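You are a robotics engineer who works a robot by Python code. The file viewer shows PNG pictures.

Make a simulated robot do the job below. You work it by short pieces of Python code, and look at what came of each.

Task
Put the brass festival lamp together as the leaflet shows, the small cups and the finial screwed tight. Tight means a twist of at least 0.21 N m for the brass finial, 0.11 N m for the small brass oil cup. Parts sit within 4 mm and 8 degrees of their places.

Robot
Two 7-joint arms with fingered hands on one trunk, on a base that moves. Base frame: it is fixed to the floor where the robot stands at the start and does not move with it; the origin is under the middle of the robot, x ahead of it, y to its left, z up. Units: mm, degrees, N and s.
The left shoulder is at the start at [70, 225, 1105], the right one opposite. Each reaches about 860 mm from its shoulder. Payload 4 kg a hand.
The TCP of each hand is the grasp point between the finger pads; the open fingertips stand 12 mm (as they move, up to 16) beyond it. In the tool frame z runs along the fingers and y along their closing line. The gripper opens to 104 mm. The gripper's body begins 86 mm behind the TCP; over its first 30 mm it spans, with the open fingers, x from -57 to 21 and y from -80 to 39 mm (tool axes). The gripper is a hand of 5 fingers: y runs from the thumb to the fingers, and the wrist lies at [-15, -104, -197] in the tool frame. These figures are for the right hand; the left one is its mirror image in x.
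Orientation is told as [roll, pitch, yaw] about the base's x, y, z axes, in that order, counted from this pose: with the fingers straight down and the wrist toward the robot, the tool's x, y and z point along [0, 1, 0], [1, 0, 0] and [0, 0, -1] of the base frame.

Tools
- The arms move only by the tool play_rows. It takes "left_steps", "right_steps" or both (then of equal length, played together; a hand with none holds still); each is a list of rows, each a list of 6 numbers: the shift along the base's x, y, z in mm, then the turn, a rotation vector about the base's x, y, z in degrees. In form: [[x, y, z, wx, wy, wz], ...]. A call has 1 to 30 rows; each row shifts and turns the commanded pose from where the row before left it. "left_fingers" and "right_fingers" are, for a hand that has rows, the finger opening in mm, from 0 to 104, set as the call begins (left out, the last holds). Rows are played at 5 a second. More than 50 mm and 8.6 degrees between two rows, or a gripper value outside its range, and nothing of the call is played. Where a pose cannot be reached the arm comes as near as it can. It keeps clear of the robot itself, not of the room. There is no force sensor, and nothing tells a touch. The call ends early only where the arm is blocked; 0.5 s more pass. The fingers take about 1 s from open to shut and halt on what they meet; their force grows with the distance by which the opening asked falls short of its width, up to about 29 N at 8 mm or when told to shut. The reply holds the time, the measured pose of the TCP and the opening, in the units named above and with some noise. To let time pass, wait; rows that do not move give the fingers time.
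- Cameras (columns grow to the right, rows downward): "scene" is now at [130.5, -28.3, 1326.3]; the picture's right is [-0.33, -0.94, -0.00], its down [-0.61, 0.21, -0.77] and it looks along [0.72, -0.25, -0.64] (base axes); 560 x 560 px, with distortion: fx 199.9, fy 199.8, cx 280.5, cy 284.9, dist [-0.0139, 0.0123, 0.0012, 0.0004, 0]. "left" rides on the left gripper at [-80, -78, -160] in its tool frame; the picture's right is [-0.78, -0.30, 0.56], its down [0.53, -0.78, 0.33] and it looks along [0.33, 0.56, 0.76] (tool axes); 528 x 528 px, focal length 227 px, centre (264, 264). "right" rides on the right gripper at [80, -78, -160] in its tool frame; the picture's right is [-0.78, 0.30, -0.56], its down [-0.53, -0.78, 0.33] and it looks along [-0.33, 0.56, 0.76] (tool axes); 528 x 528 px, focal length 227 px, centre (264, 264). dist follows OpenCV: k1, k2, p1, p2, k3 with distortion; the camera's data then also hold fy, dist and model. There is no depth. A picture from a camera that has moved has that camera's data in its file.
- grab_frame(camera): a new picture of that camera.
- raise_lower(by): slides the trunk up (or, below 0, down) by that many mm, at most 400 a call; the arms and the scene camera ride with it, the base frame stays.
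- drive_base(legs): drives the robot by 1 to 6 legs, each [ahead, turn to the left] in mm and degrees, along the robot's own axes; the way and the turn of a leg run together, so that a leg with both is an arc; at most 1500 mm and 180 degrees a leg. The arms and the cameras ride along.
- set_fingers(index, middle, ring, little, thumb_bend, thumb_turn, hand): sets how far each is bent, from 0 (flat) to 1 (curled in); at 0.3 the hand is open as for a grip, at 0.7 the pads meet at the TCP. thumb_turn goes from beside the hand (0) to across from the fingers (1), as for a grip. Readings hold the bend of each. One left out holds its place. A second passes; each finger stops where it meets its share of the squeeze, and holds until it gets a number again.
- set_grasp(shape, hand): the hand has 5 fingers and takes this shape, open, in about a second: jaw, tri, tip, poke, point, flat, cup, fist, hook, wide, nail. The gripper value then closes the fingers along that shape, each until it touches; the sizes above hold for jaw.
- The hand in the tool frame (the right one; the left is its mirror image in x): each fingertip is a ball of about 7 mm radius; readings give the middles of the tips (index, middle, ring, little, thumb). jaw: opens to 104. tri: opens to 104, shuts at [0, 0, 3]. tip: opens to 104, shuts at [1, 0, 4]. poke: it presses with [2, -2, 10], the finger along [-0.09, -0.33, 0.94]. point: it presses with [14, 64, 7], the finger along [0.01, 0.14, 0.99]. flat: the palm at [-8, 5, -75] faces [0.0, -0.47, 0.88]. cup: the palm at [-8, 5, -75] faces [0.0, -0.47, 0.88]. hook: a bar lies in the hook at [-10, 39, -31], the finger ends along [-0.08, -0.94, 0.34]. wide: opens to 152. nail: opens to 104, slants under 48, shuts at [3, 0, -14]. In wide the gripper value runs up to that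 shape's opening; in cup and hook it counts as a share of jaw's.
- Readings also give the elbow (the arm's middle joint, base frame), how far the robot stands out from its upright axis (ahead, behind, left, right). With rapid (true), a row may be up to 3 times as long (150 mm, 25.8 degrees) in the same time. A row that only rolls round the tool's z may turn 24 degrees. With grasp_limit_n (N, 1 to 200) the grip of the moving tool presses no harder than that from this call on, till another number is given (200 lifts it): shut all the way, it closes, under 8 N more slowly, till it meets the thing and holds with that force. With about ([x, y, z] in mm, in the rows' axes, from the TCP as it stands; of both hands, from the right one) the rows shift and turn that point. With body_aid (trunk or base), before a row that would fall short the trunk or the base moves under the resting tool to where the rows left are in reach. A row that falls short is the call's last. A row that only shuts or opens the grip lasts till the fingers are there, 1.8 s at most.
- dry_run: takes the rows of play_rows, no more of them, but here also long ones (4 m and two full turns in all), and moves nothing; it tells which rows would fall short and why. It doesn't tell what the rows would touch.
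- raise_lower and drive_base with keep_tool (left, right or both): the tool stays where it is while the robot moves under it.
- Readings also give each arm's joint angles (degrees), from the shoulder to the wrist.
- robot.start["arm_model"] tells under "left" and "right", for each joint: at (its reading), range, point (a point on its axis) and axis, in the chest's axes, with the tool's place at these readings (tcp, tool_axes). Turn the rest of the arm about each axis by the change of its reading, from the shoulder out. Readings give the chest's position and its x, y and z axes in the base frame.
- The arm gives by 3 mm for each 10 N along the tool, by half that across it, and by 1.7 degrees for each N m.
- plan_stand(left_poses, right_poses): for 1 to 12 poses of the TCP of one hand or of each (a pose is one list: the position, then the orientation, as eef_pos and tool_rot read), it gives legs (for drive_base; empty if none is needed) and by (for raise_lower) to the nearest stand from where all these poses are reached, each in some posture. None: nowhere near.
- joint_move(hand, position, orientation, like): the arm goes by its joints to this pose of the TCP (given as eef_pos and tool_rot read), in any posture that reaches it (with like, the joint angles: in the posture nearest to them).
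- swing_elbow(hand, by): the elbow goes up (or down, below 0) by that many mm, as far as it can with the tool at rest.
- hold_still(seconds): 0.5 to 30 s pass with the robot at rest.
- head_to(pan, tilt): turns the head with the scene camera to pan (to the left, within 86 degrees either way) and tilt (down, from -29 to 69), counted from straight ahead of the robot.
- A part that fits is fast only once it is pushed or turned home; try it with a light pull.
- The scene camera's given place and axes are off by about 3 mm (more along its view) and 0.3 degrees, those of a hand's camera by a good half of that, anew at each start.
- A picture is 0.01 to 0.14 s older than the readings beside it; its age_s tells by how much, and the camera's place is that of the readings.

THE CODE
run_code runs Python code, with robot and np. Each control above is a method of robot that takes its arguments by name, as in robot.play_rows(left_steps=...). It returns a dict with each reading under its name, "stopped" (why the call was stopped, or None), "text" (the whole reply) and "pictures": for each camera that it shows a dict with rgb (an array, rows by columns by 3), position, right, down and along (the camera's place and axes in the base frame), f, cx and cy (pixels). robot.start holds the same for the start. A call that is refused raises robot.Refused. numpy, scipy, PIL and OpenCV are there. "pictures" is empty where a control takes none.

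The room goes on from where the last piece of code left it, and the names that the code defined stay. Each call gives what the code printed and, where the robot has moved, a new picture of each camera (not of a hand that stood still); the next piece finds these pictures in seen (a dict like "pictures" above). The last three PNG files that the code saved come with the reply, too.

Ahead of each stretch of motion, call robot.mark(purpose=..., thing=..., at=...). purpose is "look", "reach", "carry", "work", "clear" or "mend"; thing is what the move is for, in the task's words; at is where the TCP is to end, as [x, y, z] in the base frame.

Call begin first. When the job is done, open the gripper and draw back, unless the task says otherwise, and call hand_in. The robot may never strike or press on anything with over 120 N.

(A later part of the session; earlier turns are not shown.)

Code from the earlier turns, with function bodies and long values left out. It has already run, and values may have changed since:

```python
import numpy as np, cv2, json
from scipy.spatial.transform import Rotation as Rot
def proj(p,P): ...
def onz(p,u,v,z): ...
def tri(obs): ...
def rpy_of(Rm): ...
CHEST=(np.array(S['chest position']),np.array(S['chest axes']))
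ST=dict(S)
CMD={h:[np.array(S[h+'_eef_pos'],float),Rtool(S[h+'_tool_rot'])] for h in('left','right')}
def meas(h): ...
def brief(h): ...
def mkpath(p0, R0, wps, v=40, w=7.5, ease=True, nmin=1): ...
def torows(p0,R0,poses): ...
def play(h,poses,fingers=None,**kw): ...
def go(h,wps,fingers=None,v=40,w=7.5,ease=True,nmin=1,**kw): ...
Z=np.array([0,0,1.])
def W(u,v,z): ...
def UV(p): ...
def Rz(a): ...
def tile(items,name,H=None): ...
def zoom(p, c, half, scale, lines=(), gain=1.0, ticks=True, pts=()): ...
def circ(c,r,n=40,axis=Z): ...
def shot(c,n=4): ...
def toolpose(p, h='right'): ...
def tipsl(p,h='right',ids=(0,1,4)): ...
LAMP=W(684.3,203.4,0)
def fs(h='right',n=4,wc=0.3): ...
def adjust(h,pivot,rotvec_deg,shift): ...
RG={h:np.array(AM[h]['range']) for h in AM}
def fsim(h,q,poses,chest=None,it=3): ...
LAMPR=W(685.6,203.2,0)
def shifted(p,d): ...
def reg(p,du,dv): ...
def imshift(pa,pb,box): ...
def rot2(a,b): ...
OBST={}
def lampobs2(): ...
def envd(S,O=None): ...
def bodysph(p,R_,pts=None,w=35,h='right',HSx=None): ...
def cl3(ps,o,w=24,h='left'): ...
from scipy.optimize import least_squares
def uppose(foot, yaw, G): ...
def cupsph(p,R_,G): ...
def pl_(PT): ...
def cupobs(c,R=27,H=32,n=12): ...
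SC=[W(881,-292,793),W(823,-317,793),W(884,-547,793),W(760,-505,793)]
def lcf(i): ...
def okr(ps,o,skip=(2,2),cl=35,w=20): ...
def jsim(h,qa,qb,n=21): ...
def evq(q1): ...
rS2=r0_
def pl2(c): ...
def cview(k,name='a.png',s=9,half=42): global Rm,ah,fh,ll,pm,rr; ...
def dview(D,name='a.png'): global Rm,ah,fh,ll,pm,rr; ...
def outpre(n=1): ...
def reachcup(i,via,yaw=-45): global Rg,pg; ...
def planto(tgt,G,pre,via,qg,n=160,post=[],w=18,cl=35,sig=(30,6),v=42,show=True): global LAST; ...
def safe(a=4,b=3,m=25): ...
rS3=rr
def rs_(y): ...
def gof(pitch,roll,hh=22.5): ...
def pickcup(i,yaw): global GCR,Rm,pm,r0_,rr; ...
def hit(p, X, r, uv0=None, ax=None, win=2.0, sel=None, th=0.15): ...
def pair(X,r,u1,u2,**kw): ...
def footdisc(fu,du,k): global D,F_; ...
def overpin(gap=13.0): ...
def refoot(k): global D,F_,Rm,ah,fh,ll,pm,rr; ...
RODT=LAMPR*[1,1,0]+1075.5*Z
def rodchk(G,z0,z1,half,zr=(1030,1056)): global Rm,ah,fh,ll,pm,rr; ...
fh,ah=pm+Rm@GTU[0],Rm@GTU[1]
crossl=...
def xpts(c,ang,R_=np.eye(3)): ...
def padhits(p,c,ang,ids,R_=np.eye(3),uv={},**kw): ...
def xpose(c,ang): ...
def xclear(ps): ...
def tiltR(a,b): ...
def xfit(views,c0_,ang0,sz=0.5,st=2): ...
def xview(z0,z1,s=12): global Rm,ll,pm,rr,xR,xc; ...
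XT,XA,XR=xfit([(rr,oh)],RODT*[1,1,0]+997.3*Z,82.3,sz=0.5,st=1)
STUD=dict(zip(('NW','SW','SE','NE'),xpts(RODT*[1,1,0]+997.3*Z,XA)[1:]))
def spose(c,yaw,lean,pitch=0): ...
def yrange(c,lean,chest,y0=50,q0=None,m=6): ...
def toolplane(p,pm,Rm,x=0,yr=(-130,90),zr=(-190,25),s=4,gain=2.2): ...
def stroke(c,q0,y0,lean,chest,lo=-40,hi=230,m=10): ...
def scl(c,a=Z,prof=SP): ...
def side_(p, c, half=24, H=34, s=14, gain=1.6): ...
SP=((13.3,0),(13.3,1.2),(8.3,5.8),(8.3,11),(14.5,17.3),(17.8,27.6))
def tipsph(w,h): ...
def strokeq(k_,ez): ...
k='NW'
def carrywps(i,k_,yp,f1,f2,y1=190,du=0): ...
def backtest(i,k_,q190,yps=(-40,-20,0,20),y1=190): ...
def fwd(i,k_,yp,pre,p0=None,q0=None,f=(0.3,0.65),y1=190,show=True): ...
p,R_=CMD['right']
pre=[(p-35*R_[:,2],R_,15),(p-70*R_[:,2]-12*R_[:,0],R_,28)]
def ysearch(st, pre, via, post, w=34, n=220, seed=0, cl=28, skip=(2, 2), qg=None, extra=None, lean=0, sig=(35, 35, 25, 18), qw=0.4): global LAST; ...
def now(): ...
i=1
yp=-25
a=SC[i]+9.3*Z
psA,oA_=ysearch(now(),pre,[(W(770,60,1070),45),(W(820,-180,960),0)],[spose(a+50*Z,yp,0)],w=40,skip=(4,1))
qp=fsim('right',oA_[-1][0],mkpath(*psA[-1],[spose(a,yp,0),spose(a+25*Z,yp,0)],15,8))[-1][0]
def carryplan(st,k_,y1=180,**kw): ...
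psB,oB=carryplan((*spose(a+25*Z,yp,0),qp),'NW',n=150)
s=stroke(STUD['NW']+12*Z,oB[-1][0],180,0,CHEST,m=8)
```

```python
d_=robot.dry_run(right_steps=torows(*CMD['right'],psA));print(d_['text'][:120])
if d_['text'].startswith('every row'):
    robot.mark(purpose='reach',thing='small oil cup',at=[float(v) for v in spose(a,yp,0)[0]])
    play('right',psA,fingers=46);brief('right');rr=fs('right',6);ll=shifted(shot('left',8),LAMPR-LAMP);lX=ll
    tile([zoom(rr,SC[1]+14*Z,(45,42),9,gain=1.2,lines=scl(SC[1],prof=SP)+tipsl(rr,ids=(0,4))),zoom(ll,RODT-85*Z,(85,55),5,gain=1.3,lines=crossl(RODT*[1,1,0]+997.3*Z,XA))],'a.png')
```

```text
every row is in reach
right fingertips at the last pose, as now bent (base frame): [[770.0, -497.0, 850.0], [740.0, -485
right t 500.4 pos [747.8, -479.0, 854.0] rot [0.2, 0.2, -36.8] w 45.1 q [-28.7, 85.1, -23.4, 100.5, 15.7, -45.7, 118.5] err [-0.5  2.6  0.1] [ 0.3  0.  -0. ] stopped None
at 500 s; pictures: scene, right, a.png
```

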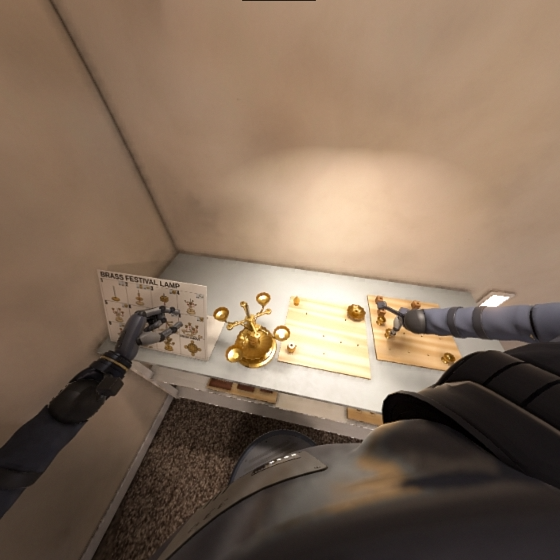

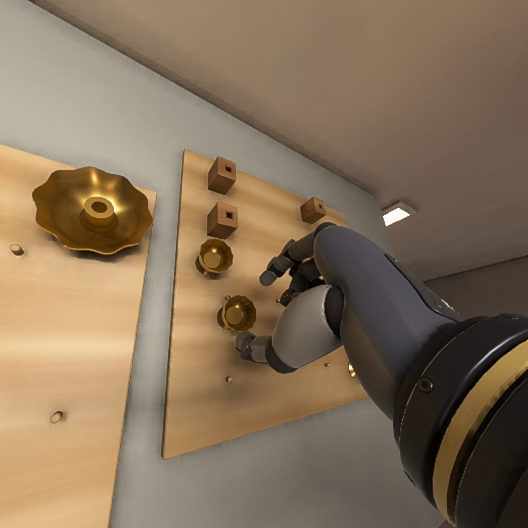

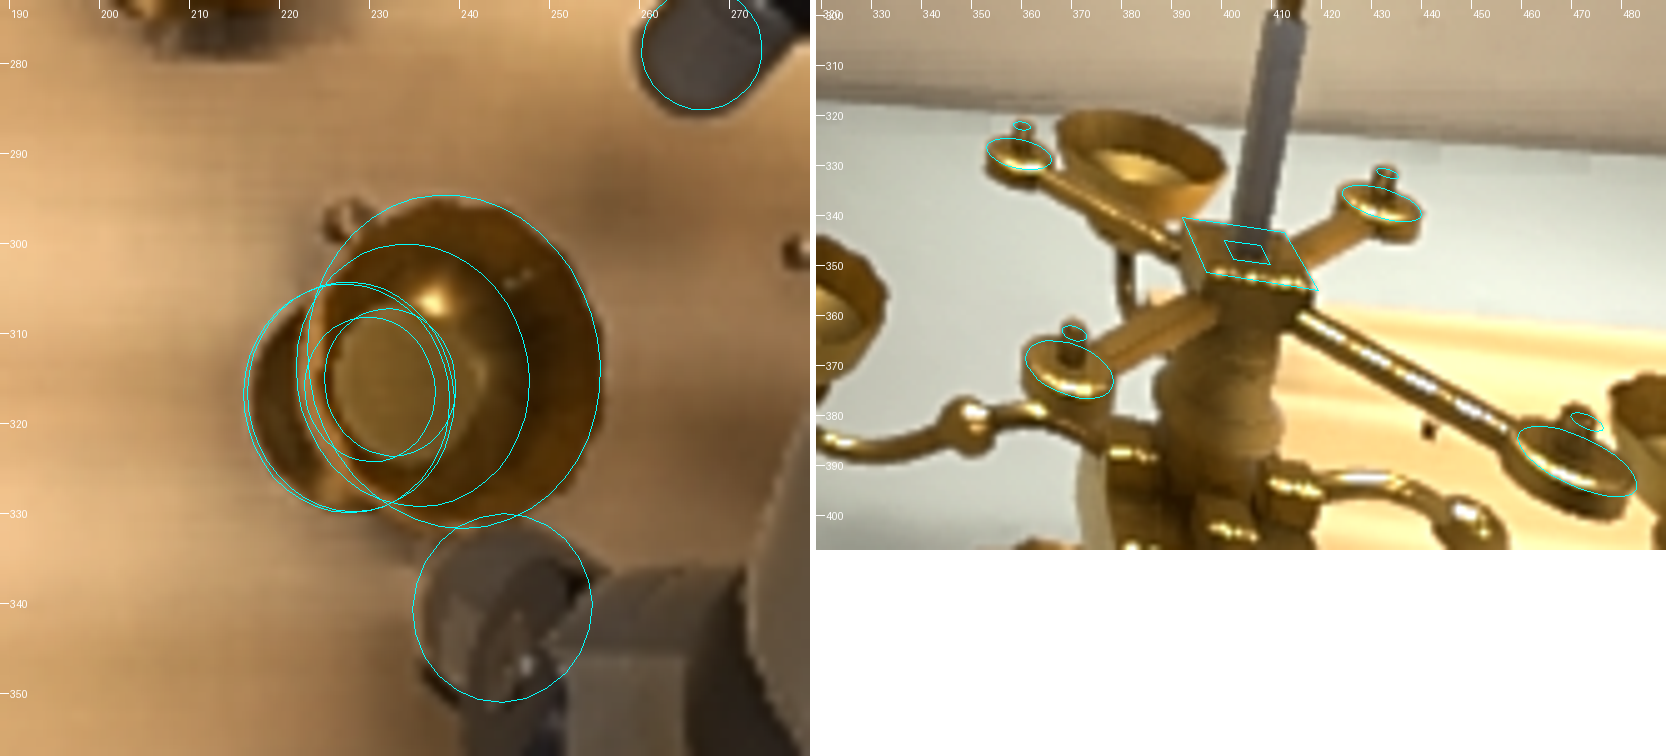

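```python
pk,e=tri([(rS2,153.5,241.3),(rS3,155.5,370),(rr,228.3,297)]);print(UV(pk),e)
def scfit(p,c):
    u=hit(p,c+27.6*Z,17.8,win=2.5);X=onz(p,*u,c[2]+27.6);u2=hit(p,c+0.6*Z,13.3,win=2.5,sel=(0.2,1));print('rim',UV(X-c-27.6*Z),'foot',UV(onz(p,*u2,c[2]+.6)-c-.6*Z));return X-27.6*Z
c_=scfit(rr,SC[1]);d=Rz(-yp)@UV(pk-c_);print('peg along/left of the closing line',d)
PEGS=[pk]
```

```text
[ 852.6 -317.5  794. ] [[-0.2, 0.3], [0.1, 0.3], [0.1, -0.4]]
rim [-0.2 -1.1  0. ] foot [-0.8 -0.2  0. ]
peg along/left of the closing line [18.9 10.7  2.7]
at 500 s; pictures: none, as the robot has not moved
```

```python
SC[1]=c_*[1,1,0]*0.7+SC[1]*[1,1,0]*0.3+791.3*Z;yp=-32;a=SC[1]+9.3*Z
go('right',[spose(a+28*Z,-30,0)+(20,),spose(a+6*Z,yp,0)+(12,),spose(a,yp,0)+(6,)],v=20);r1_=fs('right',4)
play('right',[tuple(CMD['right'])],fingers=0,grasp_limit_n=10);brief('right');r0_=fs('right',4);print(np.round(ST['right_fingertips'],1)[[0,4]].tolist())
robot.mark(purpose='carry',thing='small oil cup',at=[float(v) for v in a+25*Z])
go('right',[spose(a+25*Z,yp,0)],v=9);rr=fs('right',6);pm,Rm=rr['tool'];print(np.round(ST['right_fingertips'],1)[[0,4]].tolist());OBST.pop('sc1')
c0=r0_['tool'][1].T@(SC[1]-r0_['tool'][0]);print(c0);fh=pm+Rm@c0
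tile([zoom(r1_,SC[1]+14*Z,(28,34),9,gain=1.5,lines=scl(SC[1],prof=SP[::5])),zoom(r0_,SC[1]+14*Z,(28,34),9,gain=1.5,lines=scl(SC[1],prof=SP[::5])),zoom(rr,fh+14*Z,(28,34),9,gain=1.5,lines=scl(fh,prof=SP[::5]))],'a.png')
```

```text
right t 501.8 pos [748.4, -481.6, 803.7] rot [-0.1, 0.2, -43.5] w 45.1 q [-19.8, 70.6, -24.8, 91.9, 14.2, -50.9, 110.7] err [ 0.4  0.7 -0.2] [0.1 0.2 0.3] stopped None
right t 503.3 pos [748.4, -481.5, 803.9] rot [-0.1, 0.2, -43.5] w 21.3 q [-19.9, 70.6, -24.7, 91.9, 14.2, -50.9, 110.8] err [0.4 0.8 0. ] [0.1 0.2 0.3] stopped None
[[0.4, 13.1, 3.4], [-0.9, -19.0, 1.5]]
right t 504.3 pos [747.8, -480.9, 830.7] rot [0.1, 0.1, -43.6] w 19.2 q [-23.5, 75.9, -22.8, 96.5, 16.7, -51.8, 113.6] err [-0.2  1.4  1.8] [0.1 0.  0.2] stopped None
[[0.4, 13.1, 3.4], [-0.6, -15.8, 2.1]]
[-0.1  0.1 12.5]
at 504 s; pictures: scene, right, a.png
```

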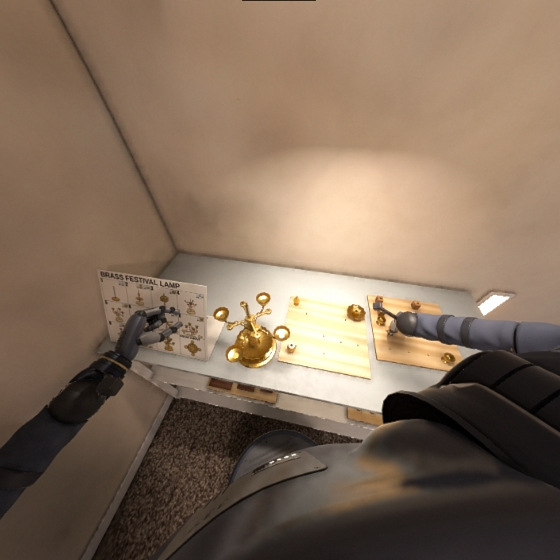

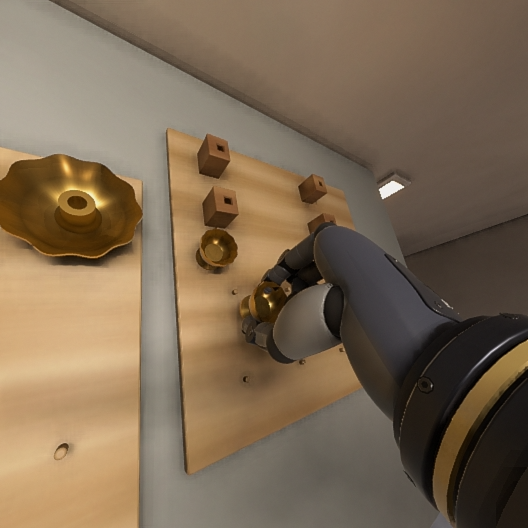

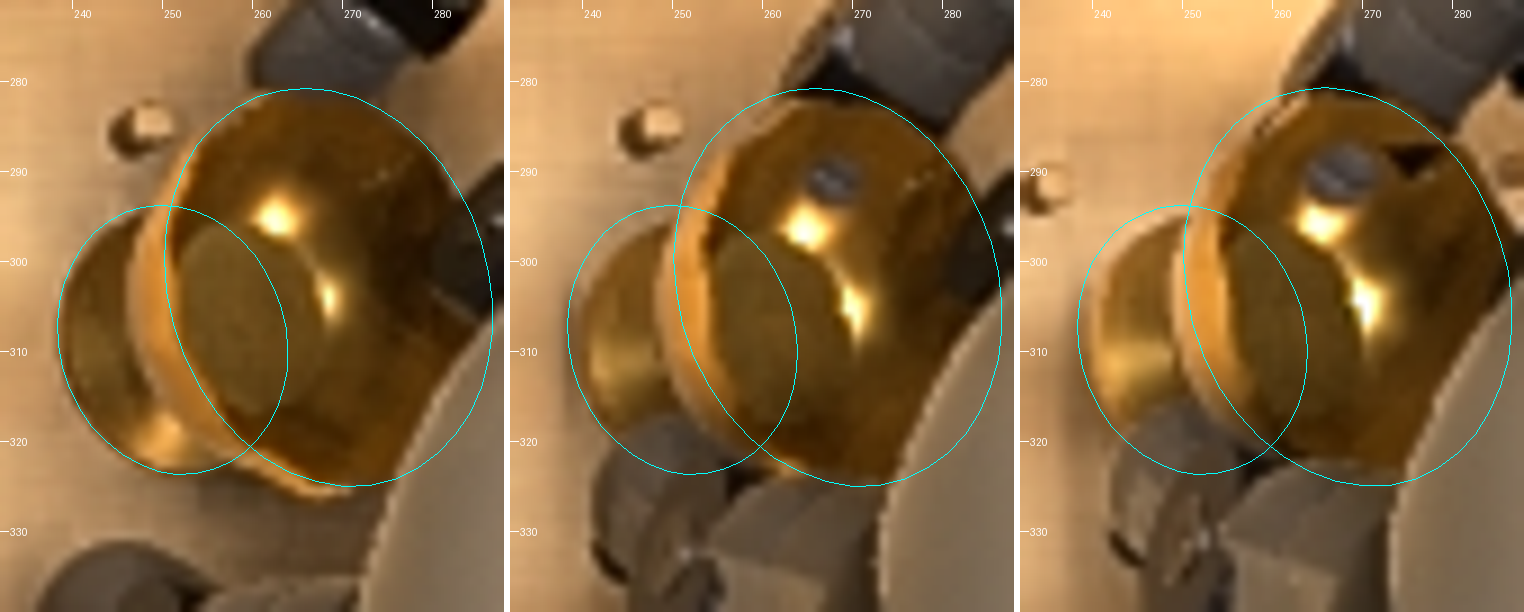

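```python
psB,oB=carryplan(now(),'NW',y1=185,n=170);s=stroke(STUD['NW']+12*Z,oB[-1][0],185,0,CHEST,m=8);print(min(s),max(s))
d_=robot.dry_run(right_steps=torows(*CMD['right'],psB[:30]));print(d_['text'][:200])
```

```text
cost 98 rows 29
[ 831. -319.  841.] -32 [-25.  79. -22.  98.  18. -52. 116.] [ 581. -431. 1260.] 0.0
[ 836. -254.  858.] -12 [-22.  79. -24. 103.  14. -46. 102.] [ 586. -428. 1262.] 0.0
[ 843. -176.  862.] 13 [ -9.  75. -30. 103.  18. -37.  76.] [ 591. -417. 1237.] 0.0
[849. -98. 867.] 37 [ 10.  71. -44.  99.  38. -30.  39.] [ 614. -391. 1216.] 0.0
[819. -28. 909.] 62 [ 26.  71. -55. 103.  63. -32.   3.] [ 638. -375. 1226.] 0.0
[767.  37. 973.] 86 [ 37.  67. -56. 110.  80. -46. -21.] [ 659. -352. 1225.] 0.0
[ 715.  101. 1037.] 111 [ 48.  56. -56. 111.  89. -64. -34.] [ 692. -292. 1211.] 0.0
[ 662.  166. 1102.] 135 [ 61.  41. -58. 106.  98. -80. -44.] [ 724. -195. 1214.] 0.0
[ 650.  242. 1091.] 156 [ 66.  22. -63.  85. 100. -90. -64.] [ 721.  -86. 1216.] 0.0
[ 645.  256. 1039.] 181 [ 67.  12. -68.  70. 100. -99. -91.] [ 701.  -33. 1210.] 0.0
[ 645.  256. 1019.] 185 [  66.   11.  -70.   67.   99. -100.  -97.] [ 696.  -26. 1205.] 0.0
[[ 36.  38.  34.  42.  54.  46.  48.  58.  75.  92. 107. 115. 123. 116.  91.  69.  54.  42.  42.  46.  37.  40.  49.  36.  28.  27.  32.  32.  14.]
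 [251. 263. 265. 266. 267. 266. 265. 264. 263. 258. 253. 253. 251. 249. 249. 249. 250. 253. 246. 235. 227. 223. 224. 204. 176. 158. 141. 125. 108.]]
25 195
every row is in reach
right fingertips at the last pose, as now bent (base frame): [[671.0, 120.0, 1015.0], [688.0, 127.0, 1076.0], [693.0, 144.0, 1082.0], [695.0, 154.0, 1087.0], [701.0, 117.0, 1016.
at 504 s; pictures: scene
```

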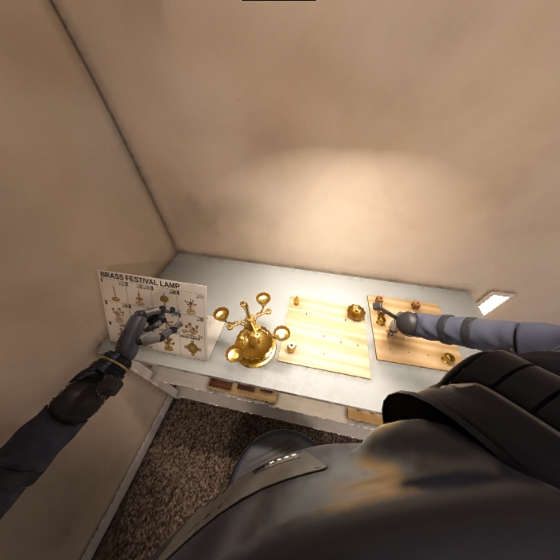

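```python
robot.mark(purpose='carry',thing='small oil cup',at=[float(v) for v in psB[-1][0]])
play('right',psB);brief('right')
GS=(np.array([-0.3,-1,10.8]),np.array([0,0,-1.]))
def studl(k_):return [(circ(STUD[k_],9.5,30),1),(circ(STUD[k_]-7*Z,9.5,30),1),(circ(STUD[k_]+9.7*Z,2.5,16),1)]
def sview(k_,lines=True,name='a.png'):
    global rr,ll,pm,Rm,fh,ah
    rr=fs('right',6);ll=shifted(shot('left',8),LAMPR-LAMP);pm,Rm=rr['tool'];fh,ah=pm+Rm@GS[0],Rm@GS[1];print('foot-pad (model)',UV(fh-STUD[k_]),np.round(ST['right_fingertips'],1)[[0,4]].tolist(),'t',ST['t'])
    ln=scl(fh,ah,(SP[0],SP[4],SP[5]))+studl(k_) if lines else []
    tile([zoom(rr,(256,307),(36,34),11,gain=1.5,lines=ln),zoom(ll,(fh+STUD[k_])/2+10*Z,(27,27),14,gain=1.4,lines=ln)],name)
sview(k)
```

```text
right t 510.6 pos [682.3, 118.2, 1018.4] rot [0.1, -0.1, 173.2] w 18.9 q [65.2, 10.6, -68.9, 67.0, 98.2, -100.4, -96.7] err [-1.7 -0.8 -0.2] [-0.1  0.1  0. ] stopped None
foot-pad (model) [ 0.3 -0.3 17.3] [[0.4, 13.1, 3.4], [1.5, -16.7, 2.1]] t 510.6
at 511 s; pictures: scene, right, a.png
```

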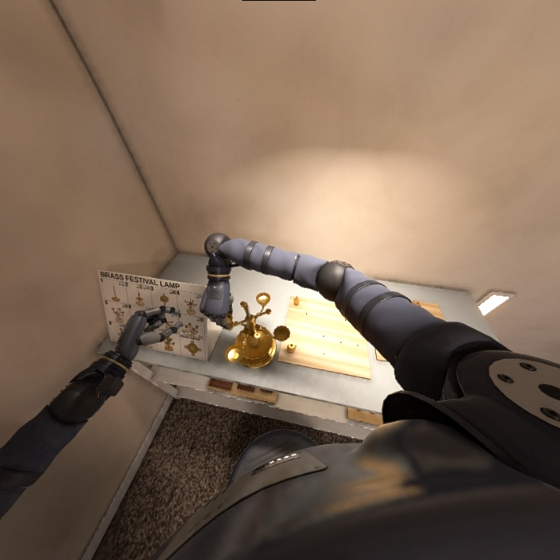

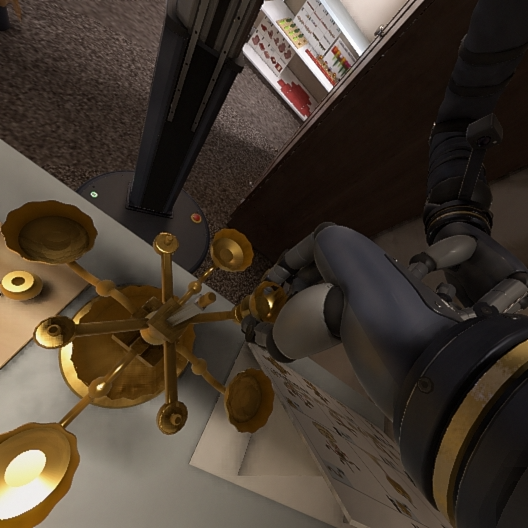

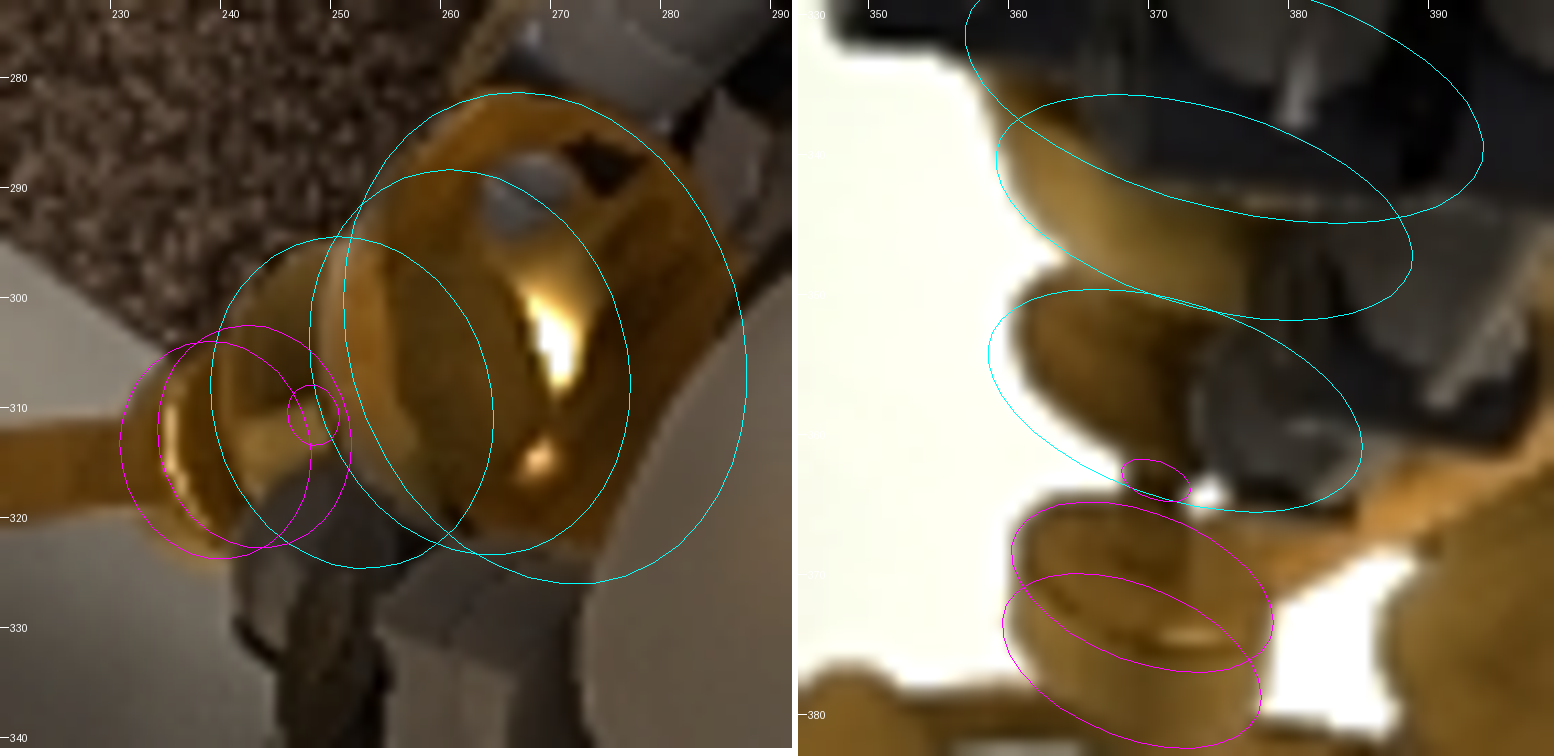

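```python
def regpads(p,ids,**kw):
    dd=np.array([hit(p,STUD[k_],9.3,**kw)-proj(p,STUD[k_]) for k_ in ids]);print('pad offsets',dd.round(1).tolist());return dd
dd=regpads(rr,('SW','SE','NE'),win=2.5);print(hit(rr,STUD[k],9.3,sel=(0.2,1),win=2)-proj(rr,STUD[k]));regpads(lX,('NW','SW','SE','NE'),win=1.5,sel=(-1,0.2))
tile([zoom(rr,(258,305),(32,30),13,gain=2.3),zoom(ll,(372,356),(22,28),14,gain=1.7)],'a.png')
```

```text
pad offsets [[0.8, 1.2], [3.5, 0.3], [0.4, -0.1]]
[ 1.6 -2.1]
pad offsets [[-0.1, -0.6], [-1.4, -0.9], [-0.5, -0.2], [0.4, 0.2]]
at 511 s; pictures: a.png
```

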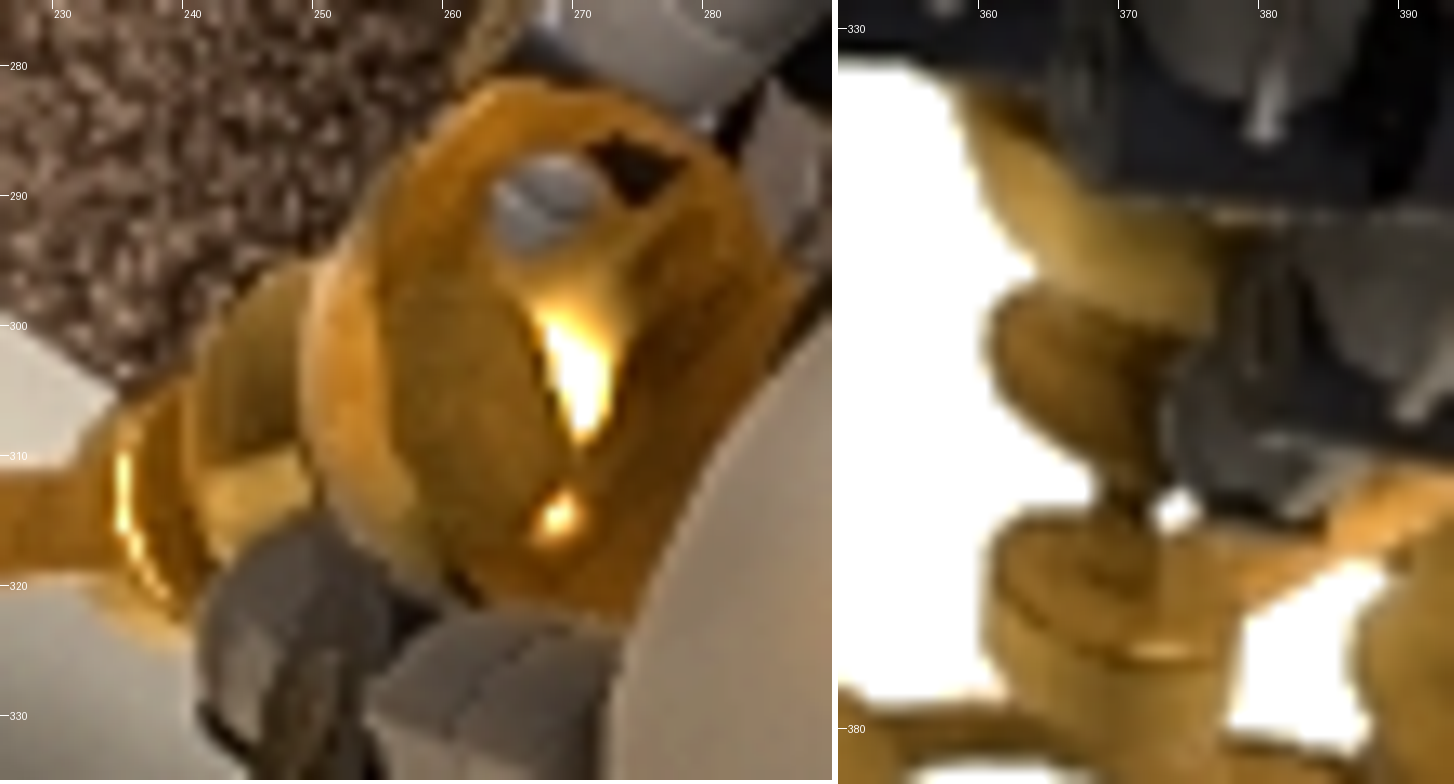

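```python
SPR=((13.3,0.6),(14.5,17.3),(17.8,27.6),(8.9,12.8))
def ptfit(views,f0,a0,prof=SPR,st=8):
    def pose(y):
        a=tiltR(*y[3:5])@a0;return f0+8*a0+y[:3]-8*a,a
    def rs(y):
        f,a=pose(y);out=[]
        for p,ob in views:
            for j,pts in ob.items():
                P=proj(p,circ(f+prof[j][1]*a,prof[j][0],120,a));A,B=P[:-1],P[1:];c=P[:-1].mean(0)
                for q in pts:
                    q=np.array(q,float);t=np.clip(((q-A)*(B-A)).sum(1)/((B-A)**2).sum(1),0,1);X=A+t[:,None]*(B-A);d=np.linalg.norm(X-q,axis=1);m=d.argmin();out.append(d[m]*np.sign((q-X[m])@(X[m]-c)))
        return np.r_[out,y[3:5]/st*.5]
    o=least_squares(rs,np.zeros(5),loss='soft_l1',f_scale=0.5);print('res',o.fun[:-2].round(1));return pose(o.x)
r2=reg(rr,0.6,0);l2=reg(ll,0,-0.5)
oR={0:[(240,308),(241.3,301.5),(245,297),(249.5,295),(241,315)],1:[(249,303),(250,310),(253,316),(258,320.5),(250.5,296)],2:[(255,298),(255.8,306),(258,315),(257.5,287.5),(265,281.3),(274,282.5),(282,287.5),(286,295)],3:[(263,295.5),(268,303),(270,310)]}
oL={0:[(360.2,353),(362,348.5),(362.5,357.5),(368,361.5)],1:[(360.5,343),(364,347.3),(370,350.3),(376,352)],2:[(358,334.5),(364,337.8)]}
f2,a2=ptfit([(r2,oR),(l2,oL)],fh,ah);print(UV(f2-STUD[k]),UV(a2)*57.3,'in tool',Rm.T@(f2-pm),Rm.T@a2*57.3)
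f3,a3=ptfit([(r2,oR)],fh,ah);print(UV(f3-STUD[k]),UV(a3)*57.3)
ln=scl(f2,a2,SPR)+studl(k);tile([zoom(r2,(258,305),(32,30),12,gain=2.3,lines=ln),zoom(l2,(372,356),(22,28),13,gain=1.7,lines=ln)],'a.png')
```

```text
res [-0.2 -0.2 -0.5 -0.3  0.2  0.8  0.8  0.7  0.   0.5 -1.1 -1.1  0.3 -0.4  0.1 -0.1  0.7  0.   1.4 -0.3  0.7 -0.9 -0.2 -0.5 -0.2 -0.   0.8  0.8  1.1 -0.2 -1.8]
[ 1.4 -1.2 18.3] [-3.   2.7 57.2] in tool [ 0.7 -2.   9.9] [ -2.9   2.8 -57.2]
res [-0.2 -0.1 -0.2 -0.1 -0.   0.9  0.8  0.5 -0.3  0.7 -0.9 -1.   0.2 -0.2  0.3 -0.2  0.4 -0.4  1.5 -0.4  0.3]
[ 2.7 -1.8 20.4] [-3.   2.7 57.2]
at 511 s; pictures: a.png
```

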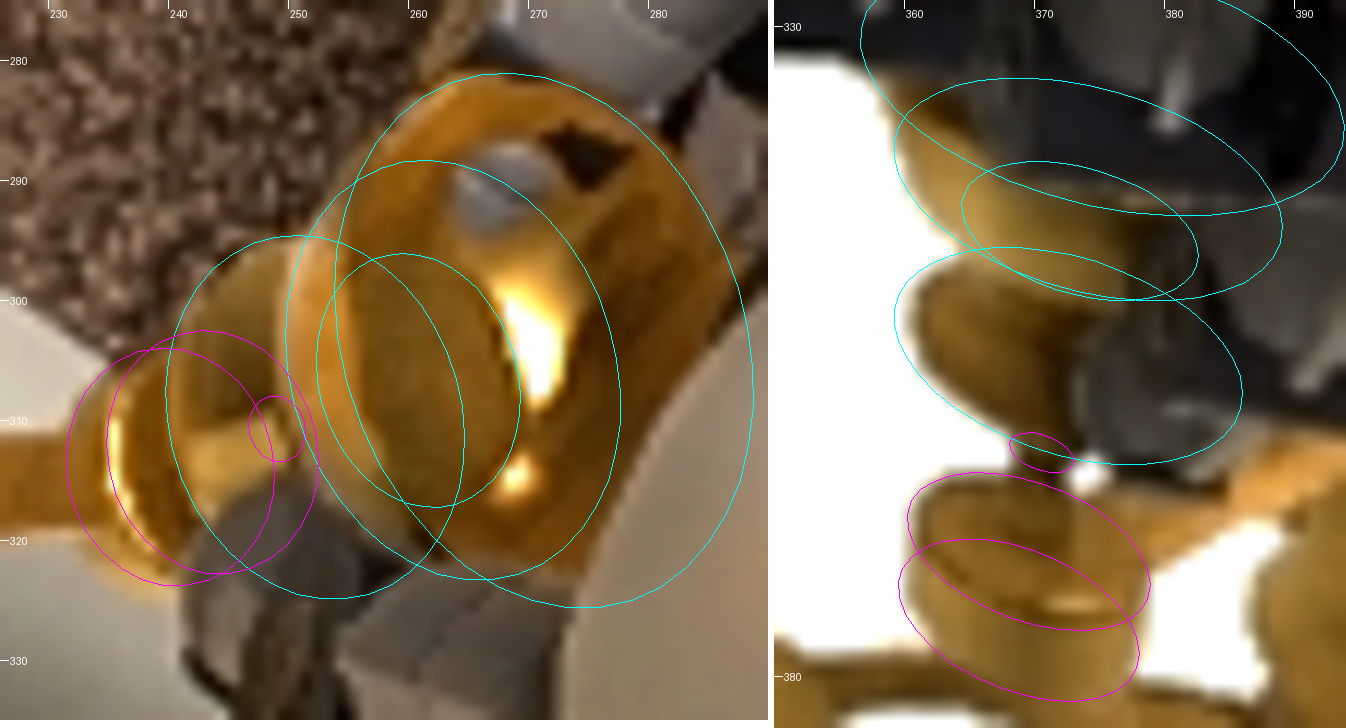

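```python
GS=(Rm.T@(f2-pm),Rm.T@a2)
lag=meas('right')[0]*0.5+toolpose(rr,'right')[0]*0.5-CMD['right'][0];print(UV(lag))
tg=adjust('right',f2-lag,np.degrees(Rot.from_matrix(rot2(a2,Z)).as_rotvec())*0.75,STUD[k]+10.5*Z-f2+lag*0.7)
robot.mark(purpose='carry',thing='small oil cup',at=[float(v) for v in tg[0]-4*Z])
go('right',[tg],v=3,w=1.2);sview(k,name='b.png')
tile([zoom(rr,(258,305),(32,30),13,gain=2.3),zoom(ll,(372,360),(22,28),14,gain=1.7)],'a.png')
```

```text
[-1.1 -1.1 -0.2]
right t 511.5 pos [682.0, 119.3, 1011.4] rot [-2.3, -1.9, 173.3] w 18.9 q [63.7, 11.2, -67.9, 66.7, 98.7, -99.3, -99.2] err [-0.3 -0.1  0.6] [ 0.1 -0.1  0.1] stopped None
foot-pad (model) [-0.6 -0.5 10.9] [[0.4, 13.1, 3.4], [1.5, -16.7, 2.1]] t 511.5
at 512 s; pictures: scene, right, b.png, a.png
```

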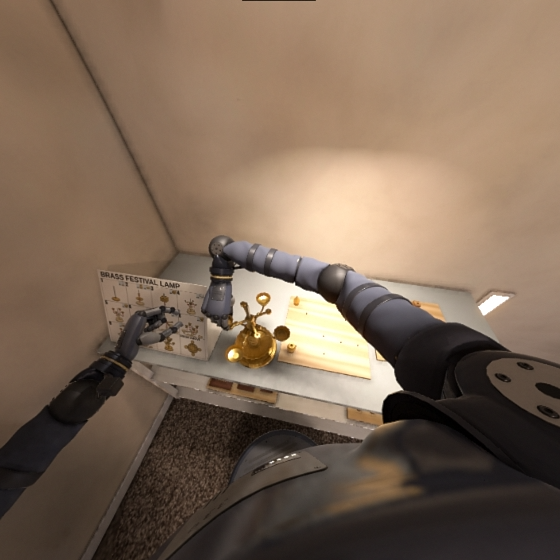

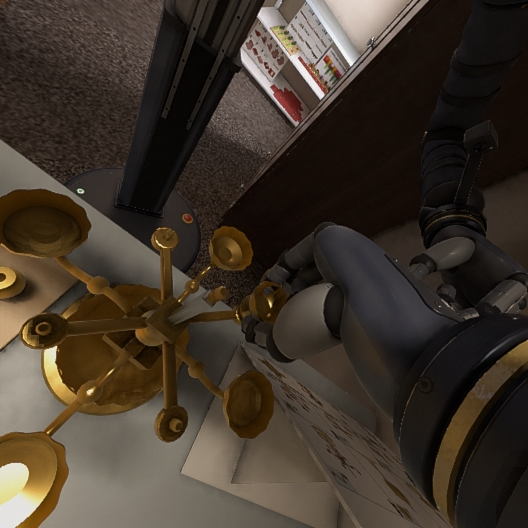

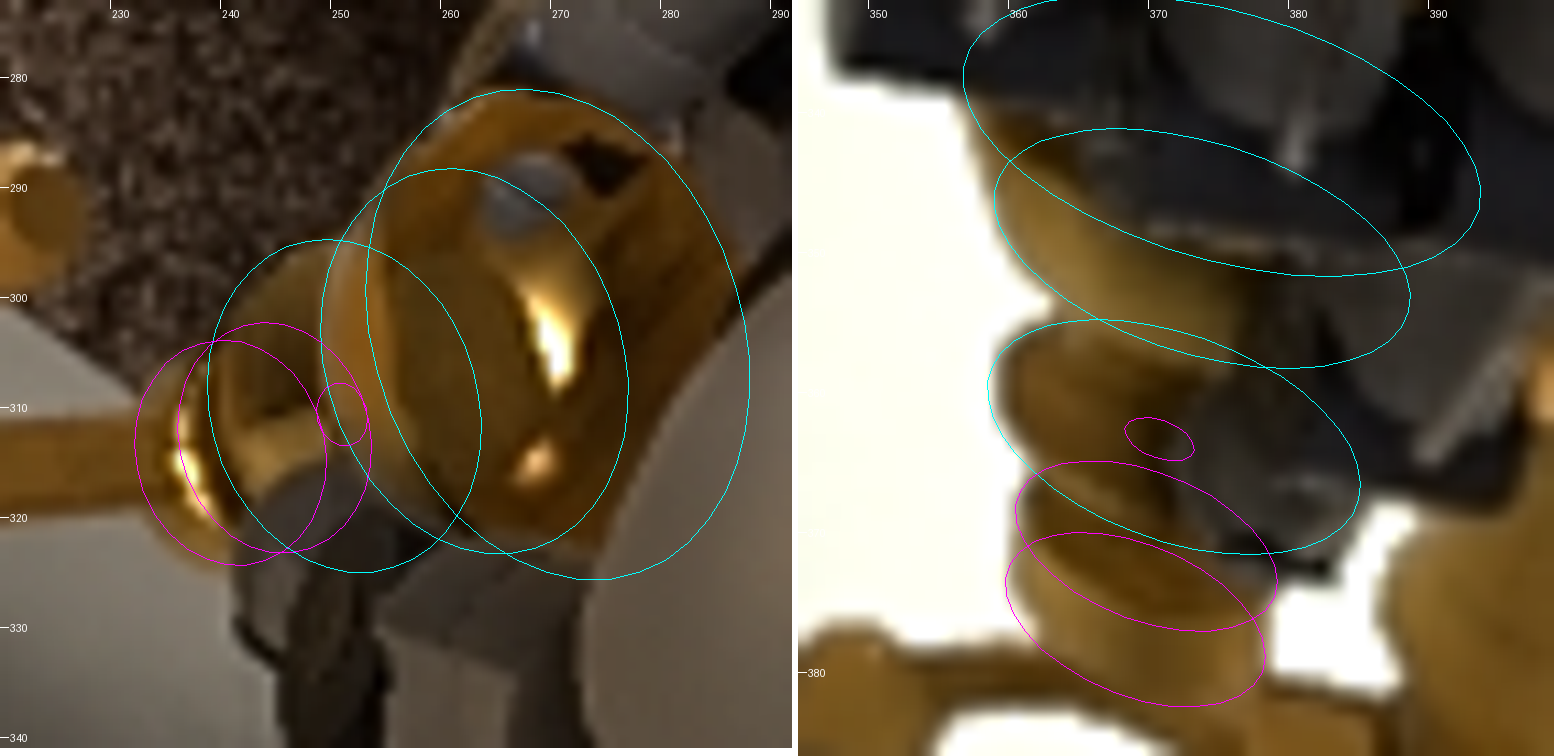

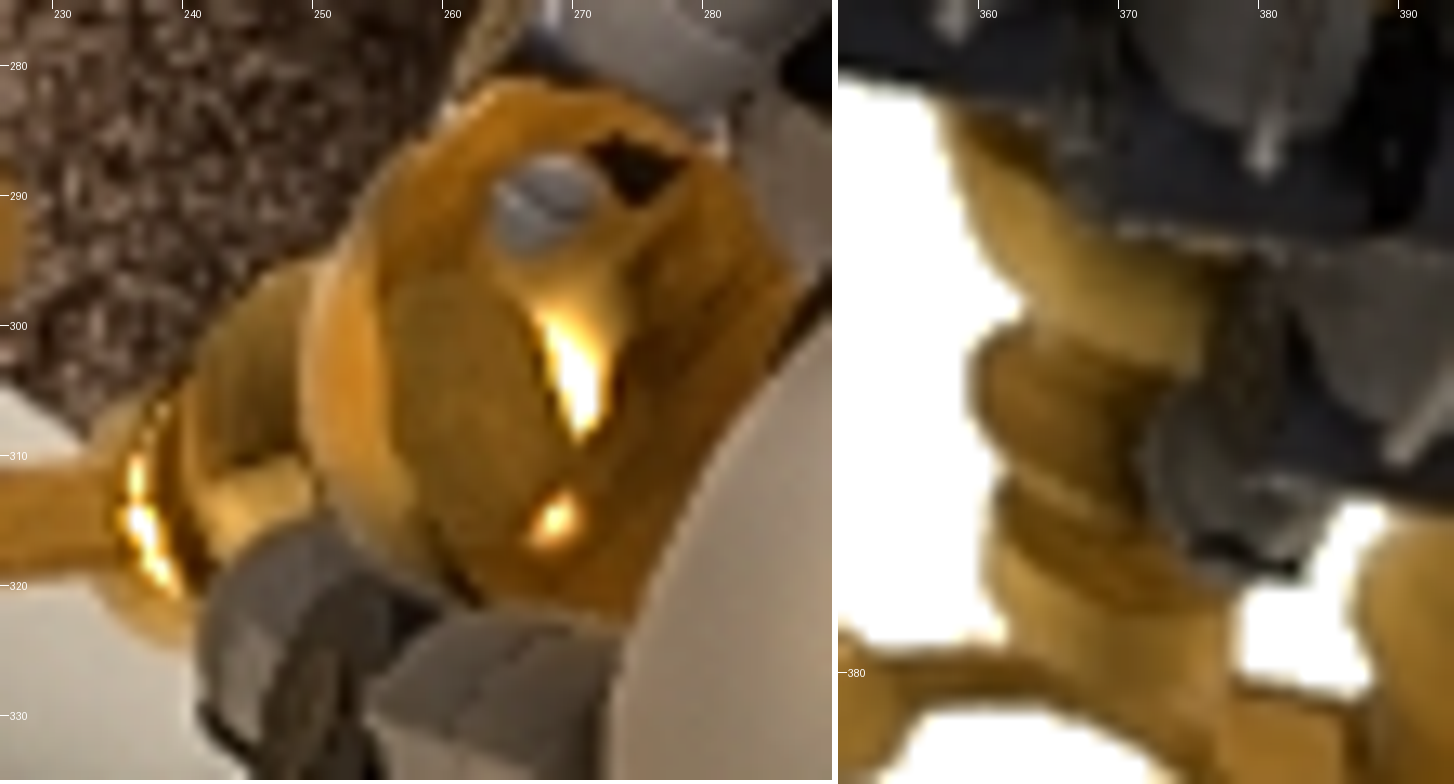

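```python
r0_,l0=rr,ll; p,R_=CMD['right']
robot.mark(purpose='work',thing='small oil cup',at=[float(v) for v in p-5*Z]);go('right',[(p+W(0.3,0.3,-5),R_)],v=1.7)
sview(k,name='b.png')
tile([zoom(r0_,(258,305),(26,26),10,gain=2.3),zoom(rr,(258,305),(26,26),10,gain=2.3),zoom(l0,(369,362),(15,22),12,gain=1.7),zoom(ll,(369,362),(15,22),12,gain=1.7)],'a.png')
```

```text
right t 512.4 pos [681.4, 119.2, 1005.1] rot [-2.3, -1.9, 173.3] w 18.9 q [63.4, 11.1, -68.1, 66.1, 98.4, -99.0, -99.8] err [-1.3 -0.5 -0.7] [ 0.1 -0.1  0.1] stopped None
foot-pad (model) [-0.3 -0.2  5.7] [[0.4, 13.1, 3.4], [1.5, -16.7, 2.1]] t 512.4
at 512 s; pictures: scene, right, b.png, a.png
```

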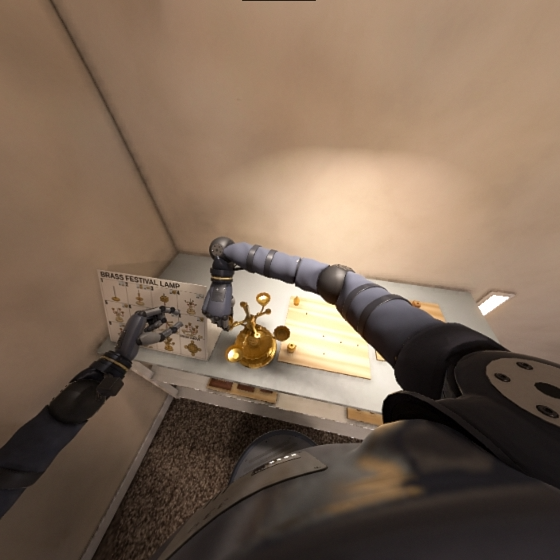

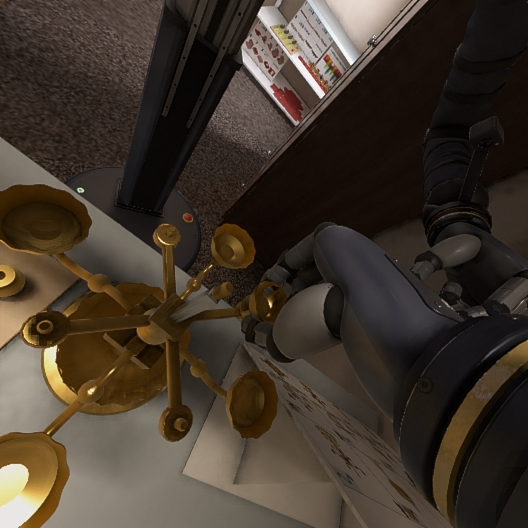

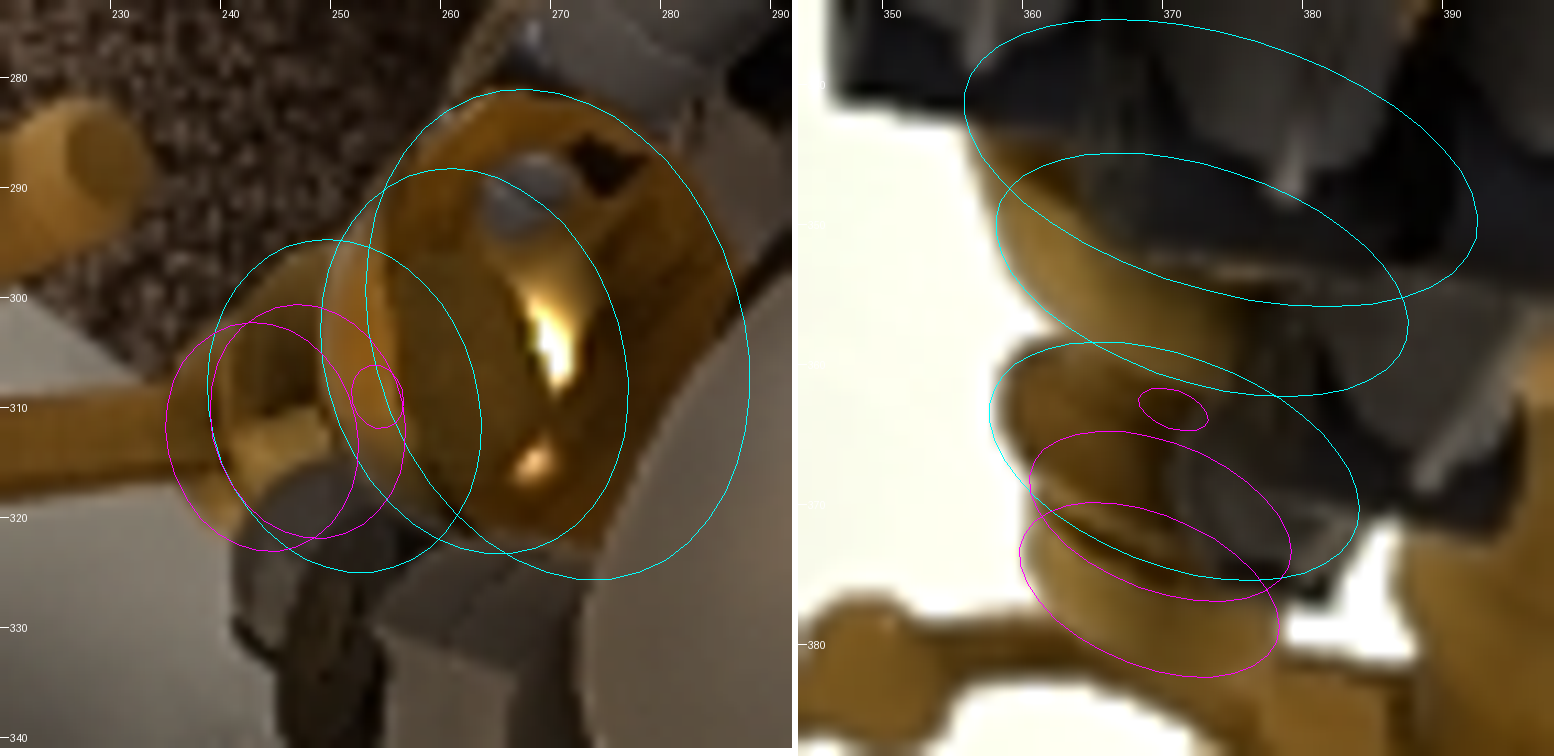

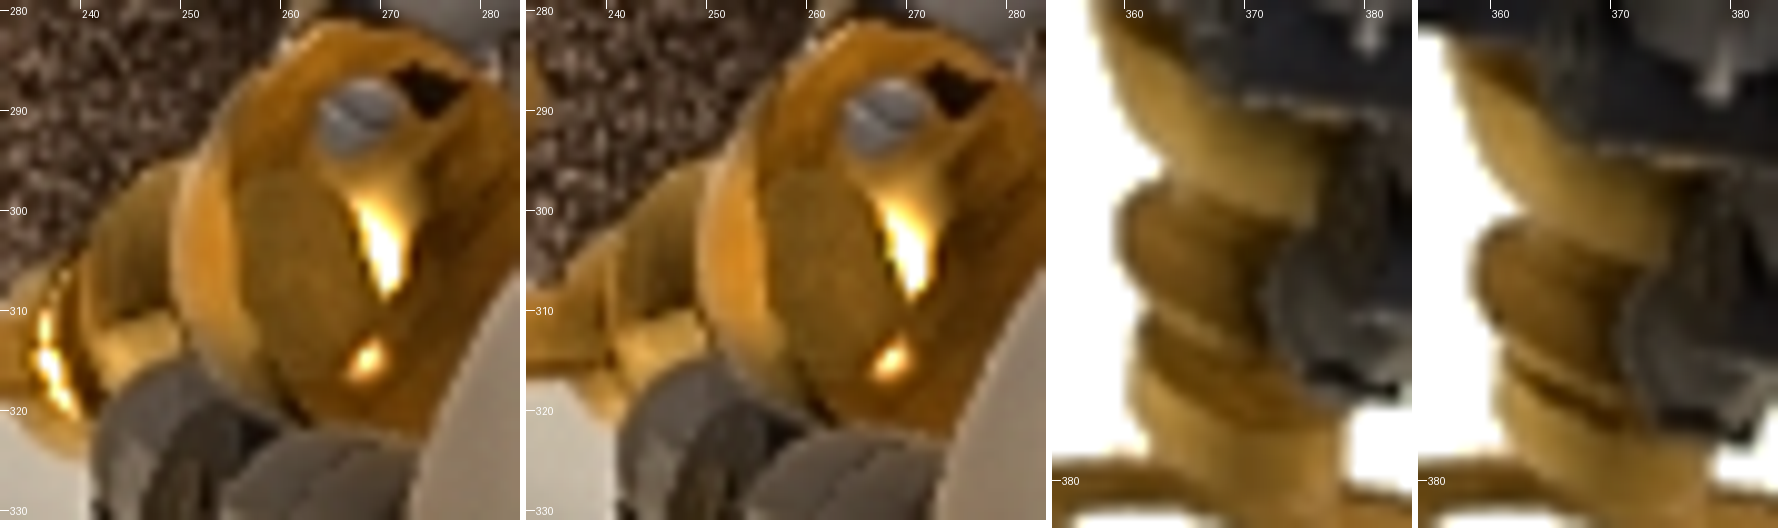

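```python
r0_,l0=rr,ll;p,R_=CMD['right'];go('right',[(p-4*Z,R_)],v=1.4)
sview(k,name='b.png')
def cmp_(r0_,l0,c=(369,364)):
    print('in-hand shift px',imshift(r0_,rr,(250,284,272,318)))
    tile([zoom(r0_,(258,305),(24,26),9,gain=2.3),zoom(rr,(258,305),(24,26),9,gain=2.3),zoom(l0,c,(17,22),12,gain=1.7),zoom(ll,c,(17,22),12,gain=1.7)],'a.png')
cmp_(r0_,l0)
```

```text
right t 513.3 pos [683.7, 119.2, 1001.9] rot [-2.3, -1.9, 173.2] w 18.8 q [63.2, 10.9, -68.1, 65.6, 98.2, -98.9, -100.2] err [ 1.  -0.5  0.1] [ 0.1 -0.1 -0. ] stopped None
foot-pad (model) [0.7 0.2 1.8] [[0.4, 13.1, 3.4], [1.5, -16.7, 2.1]] t 513.3
in-hand shift px (array([ 0.1, -0. ]), 0.981949868013748)
at 513 s; pictures: scene, right, b.png, a.png
```

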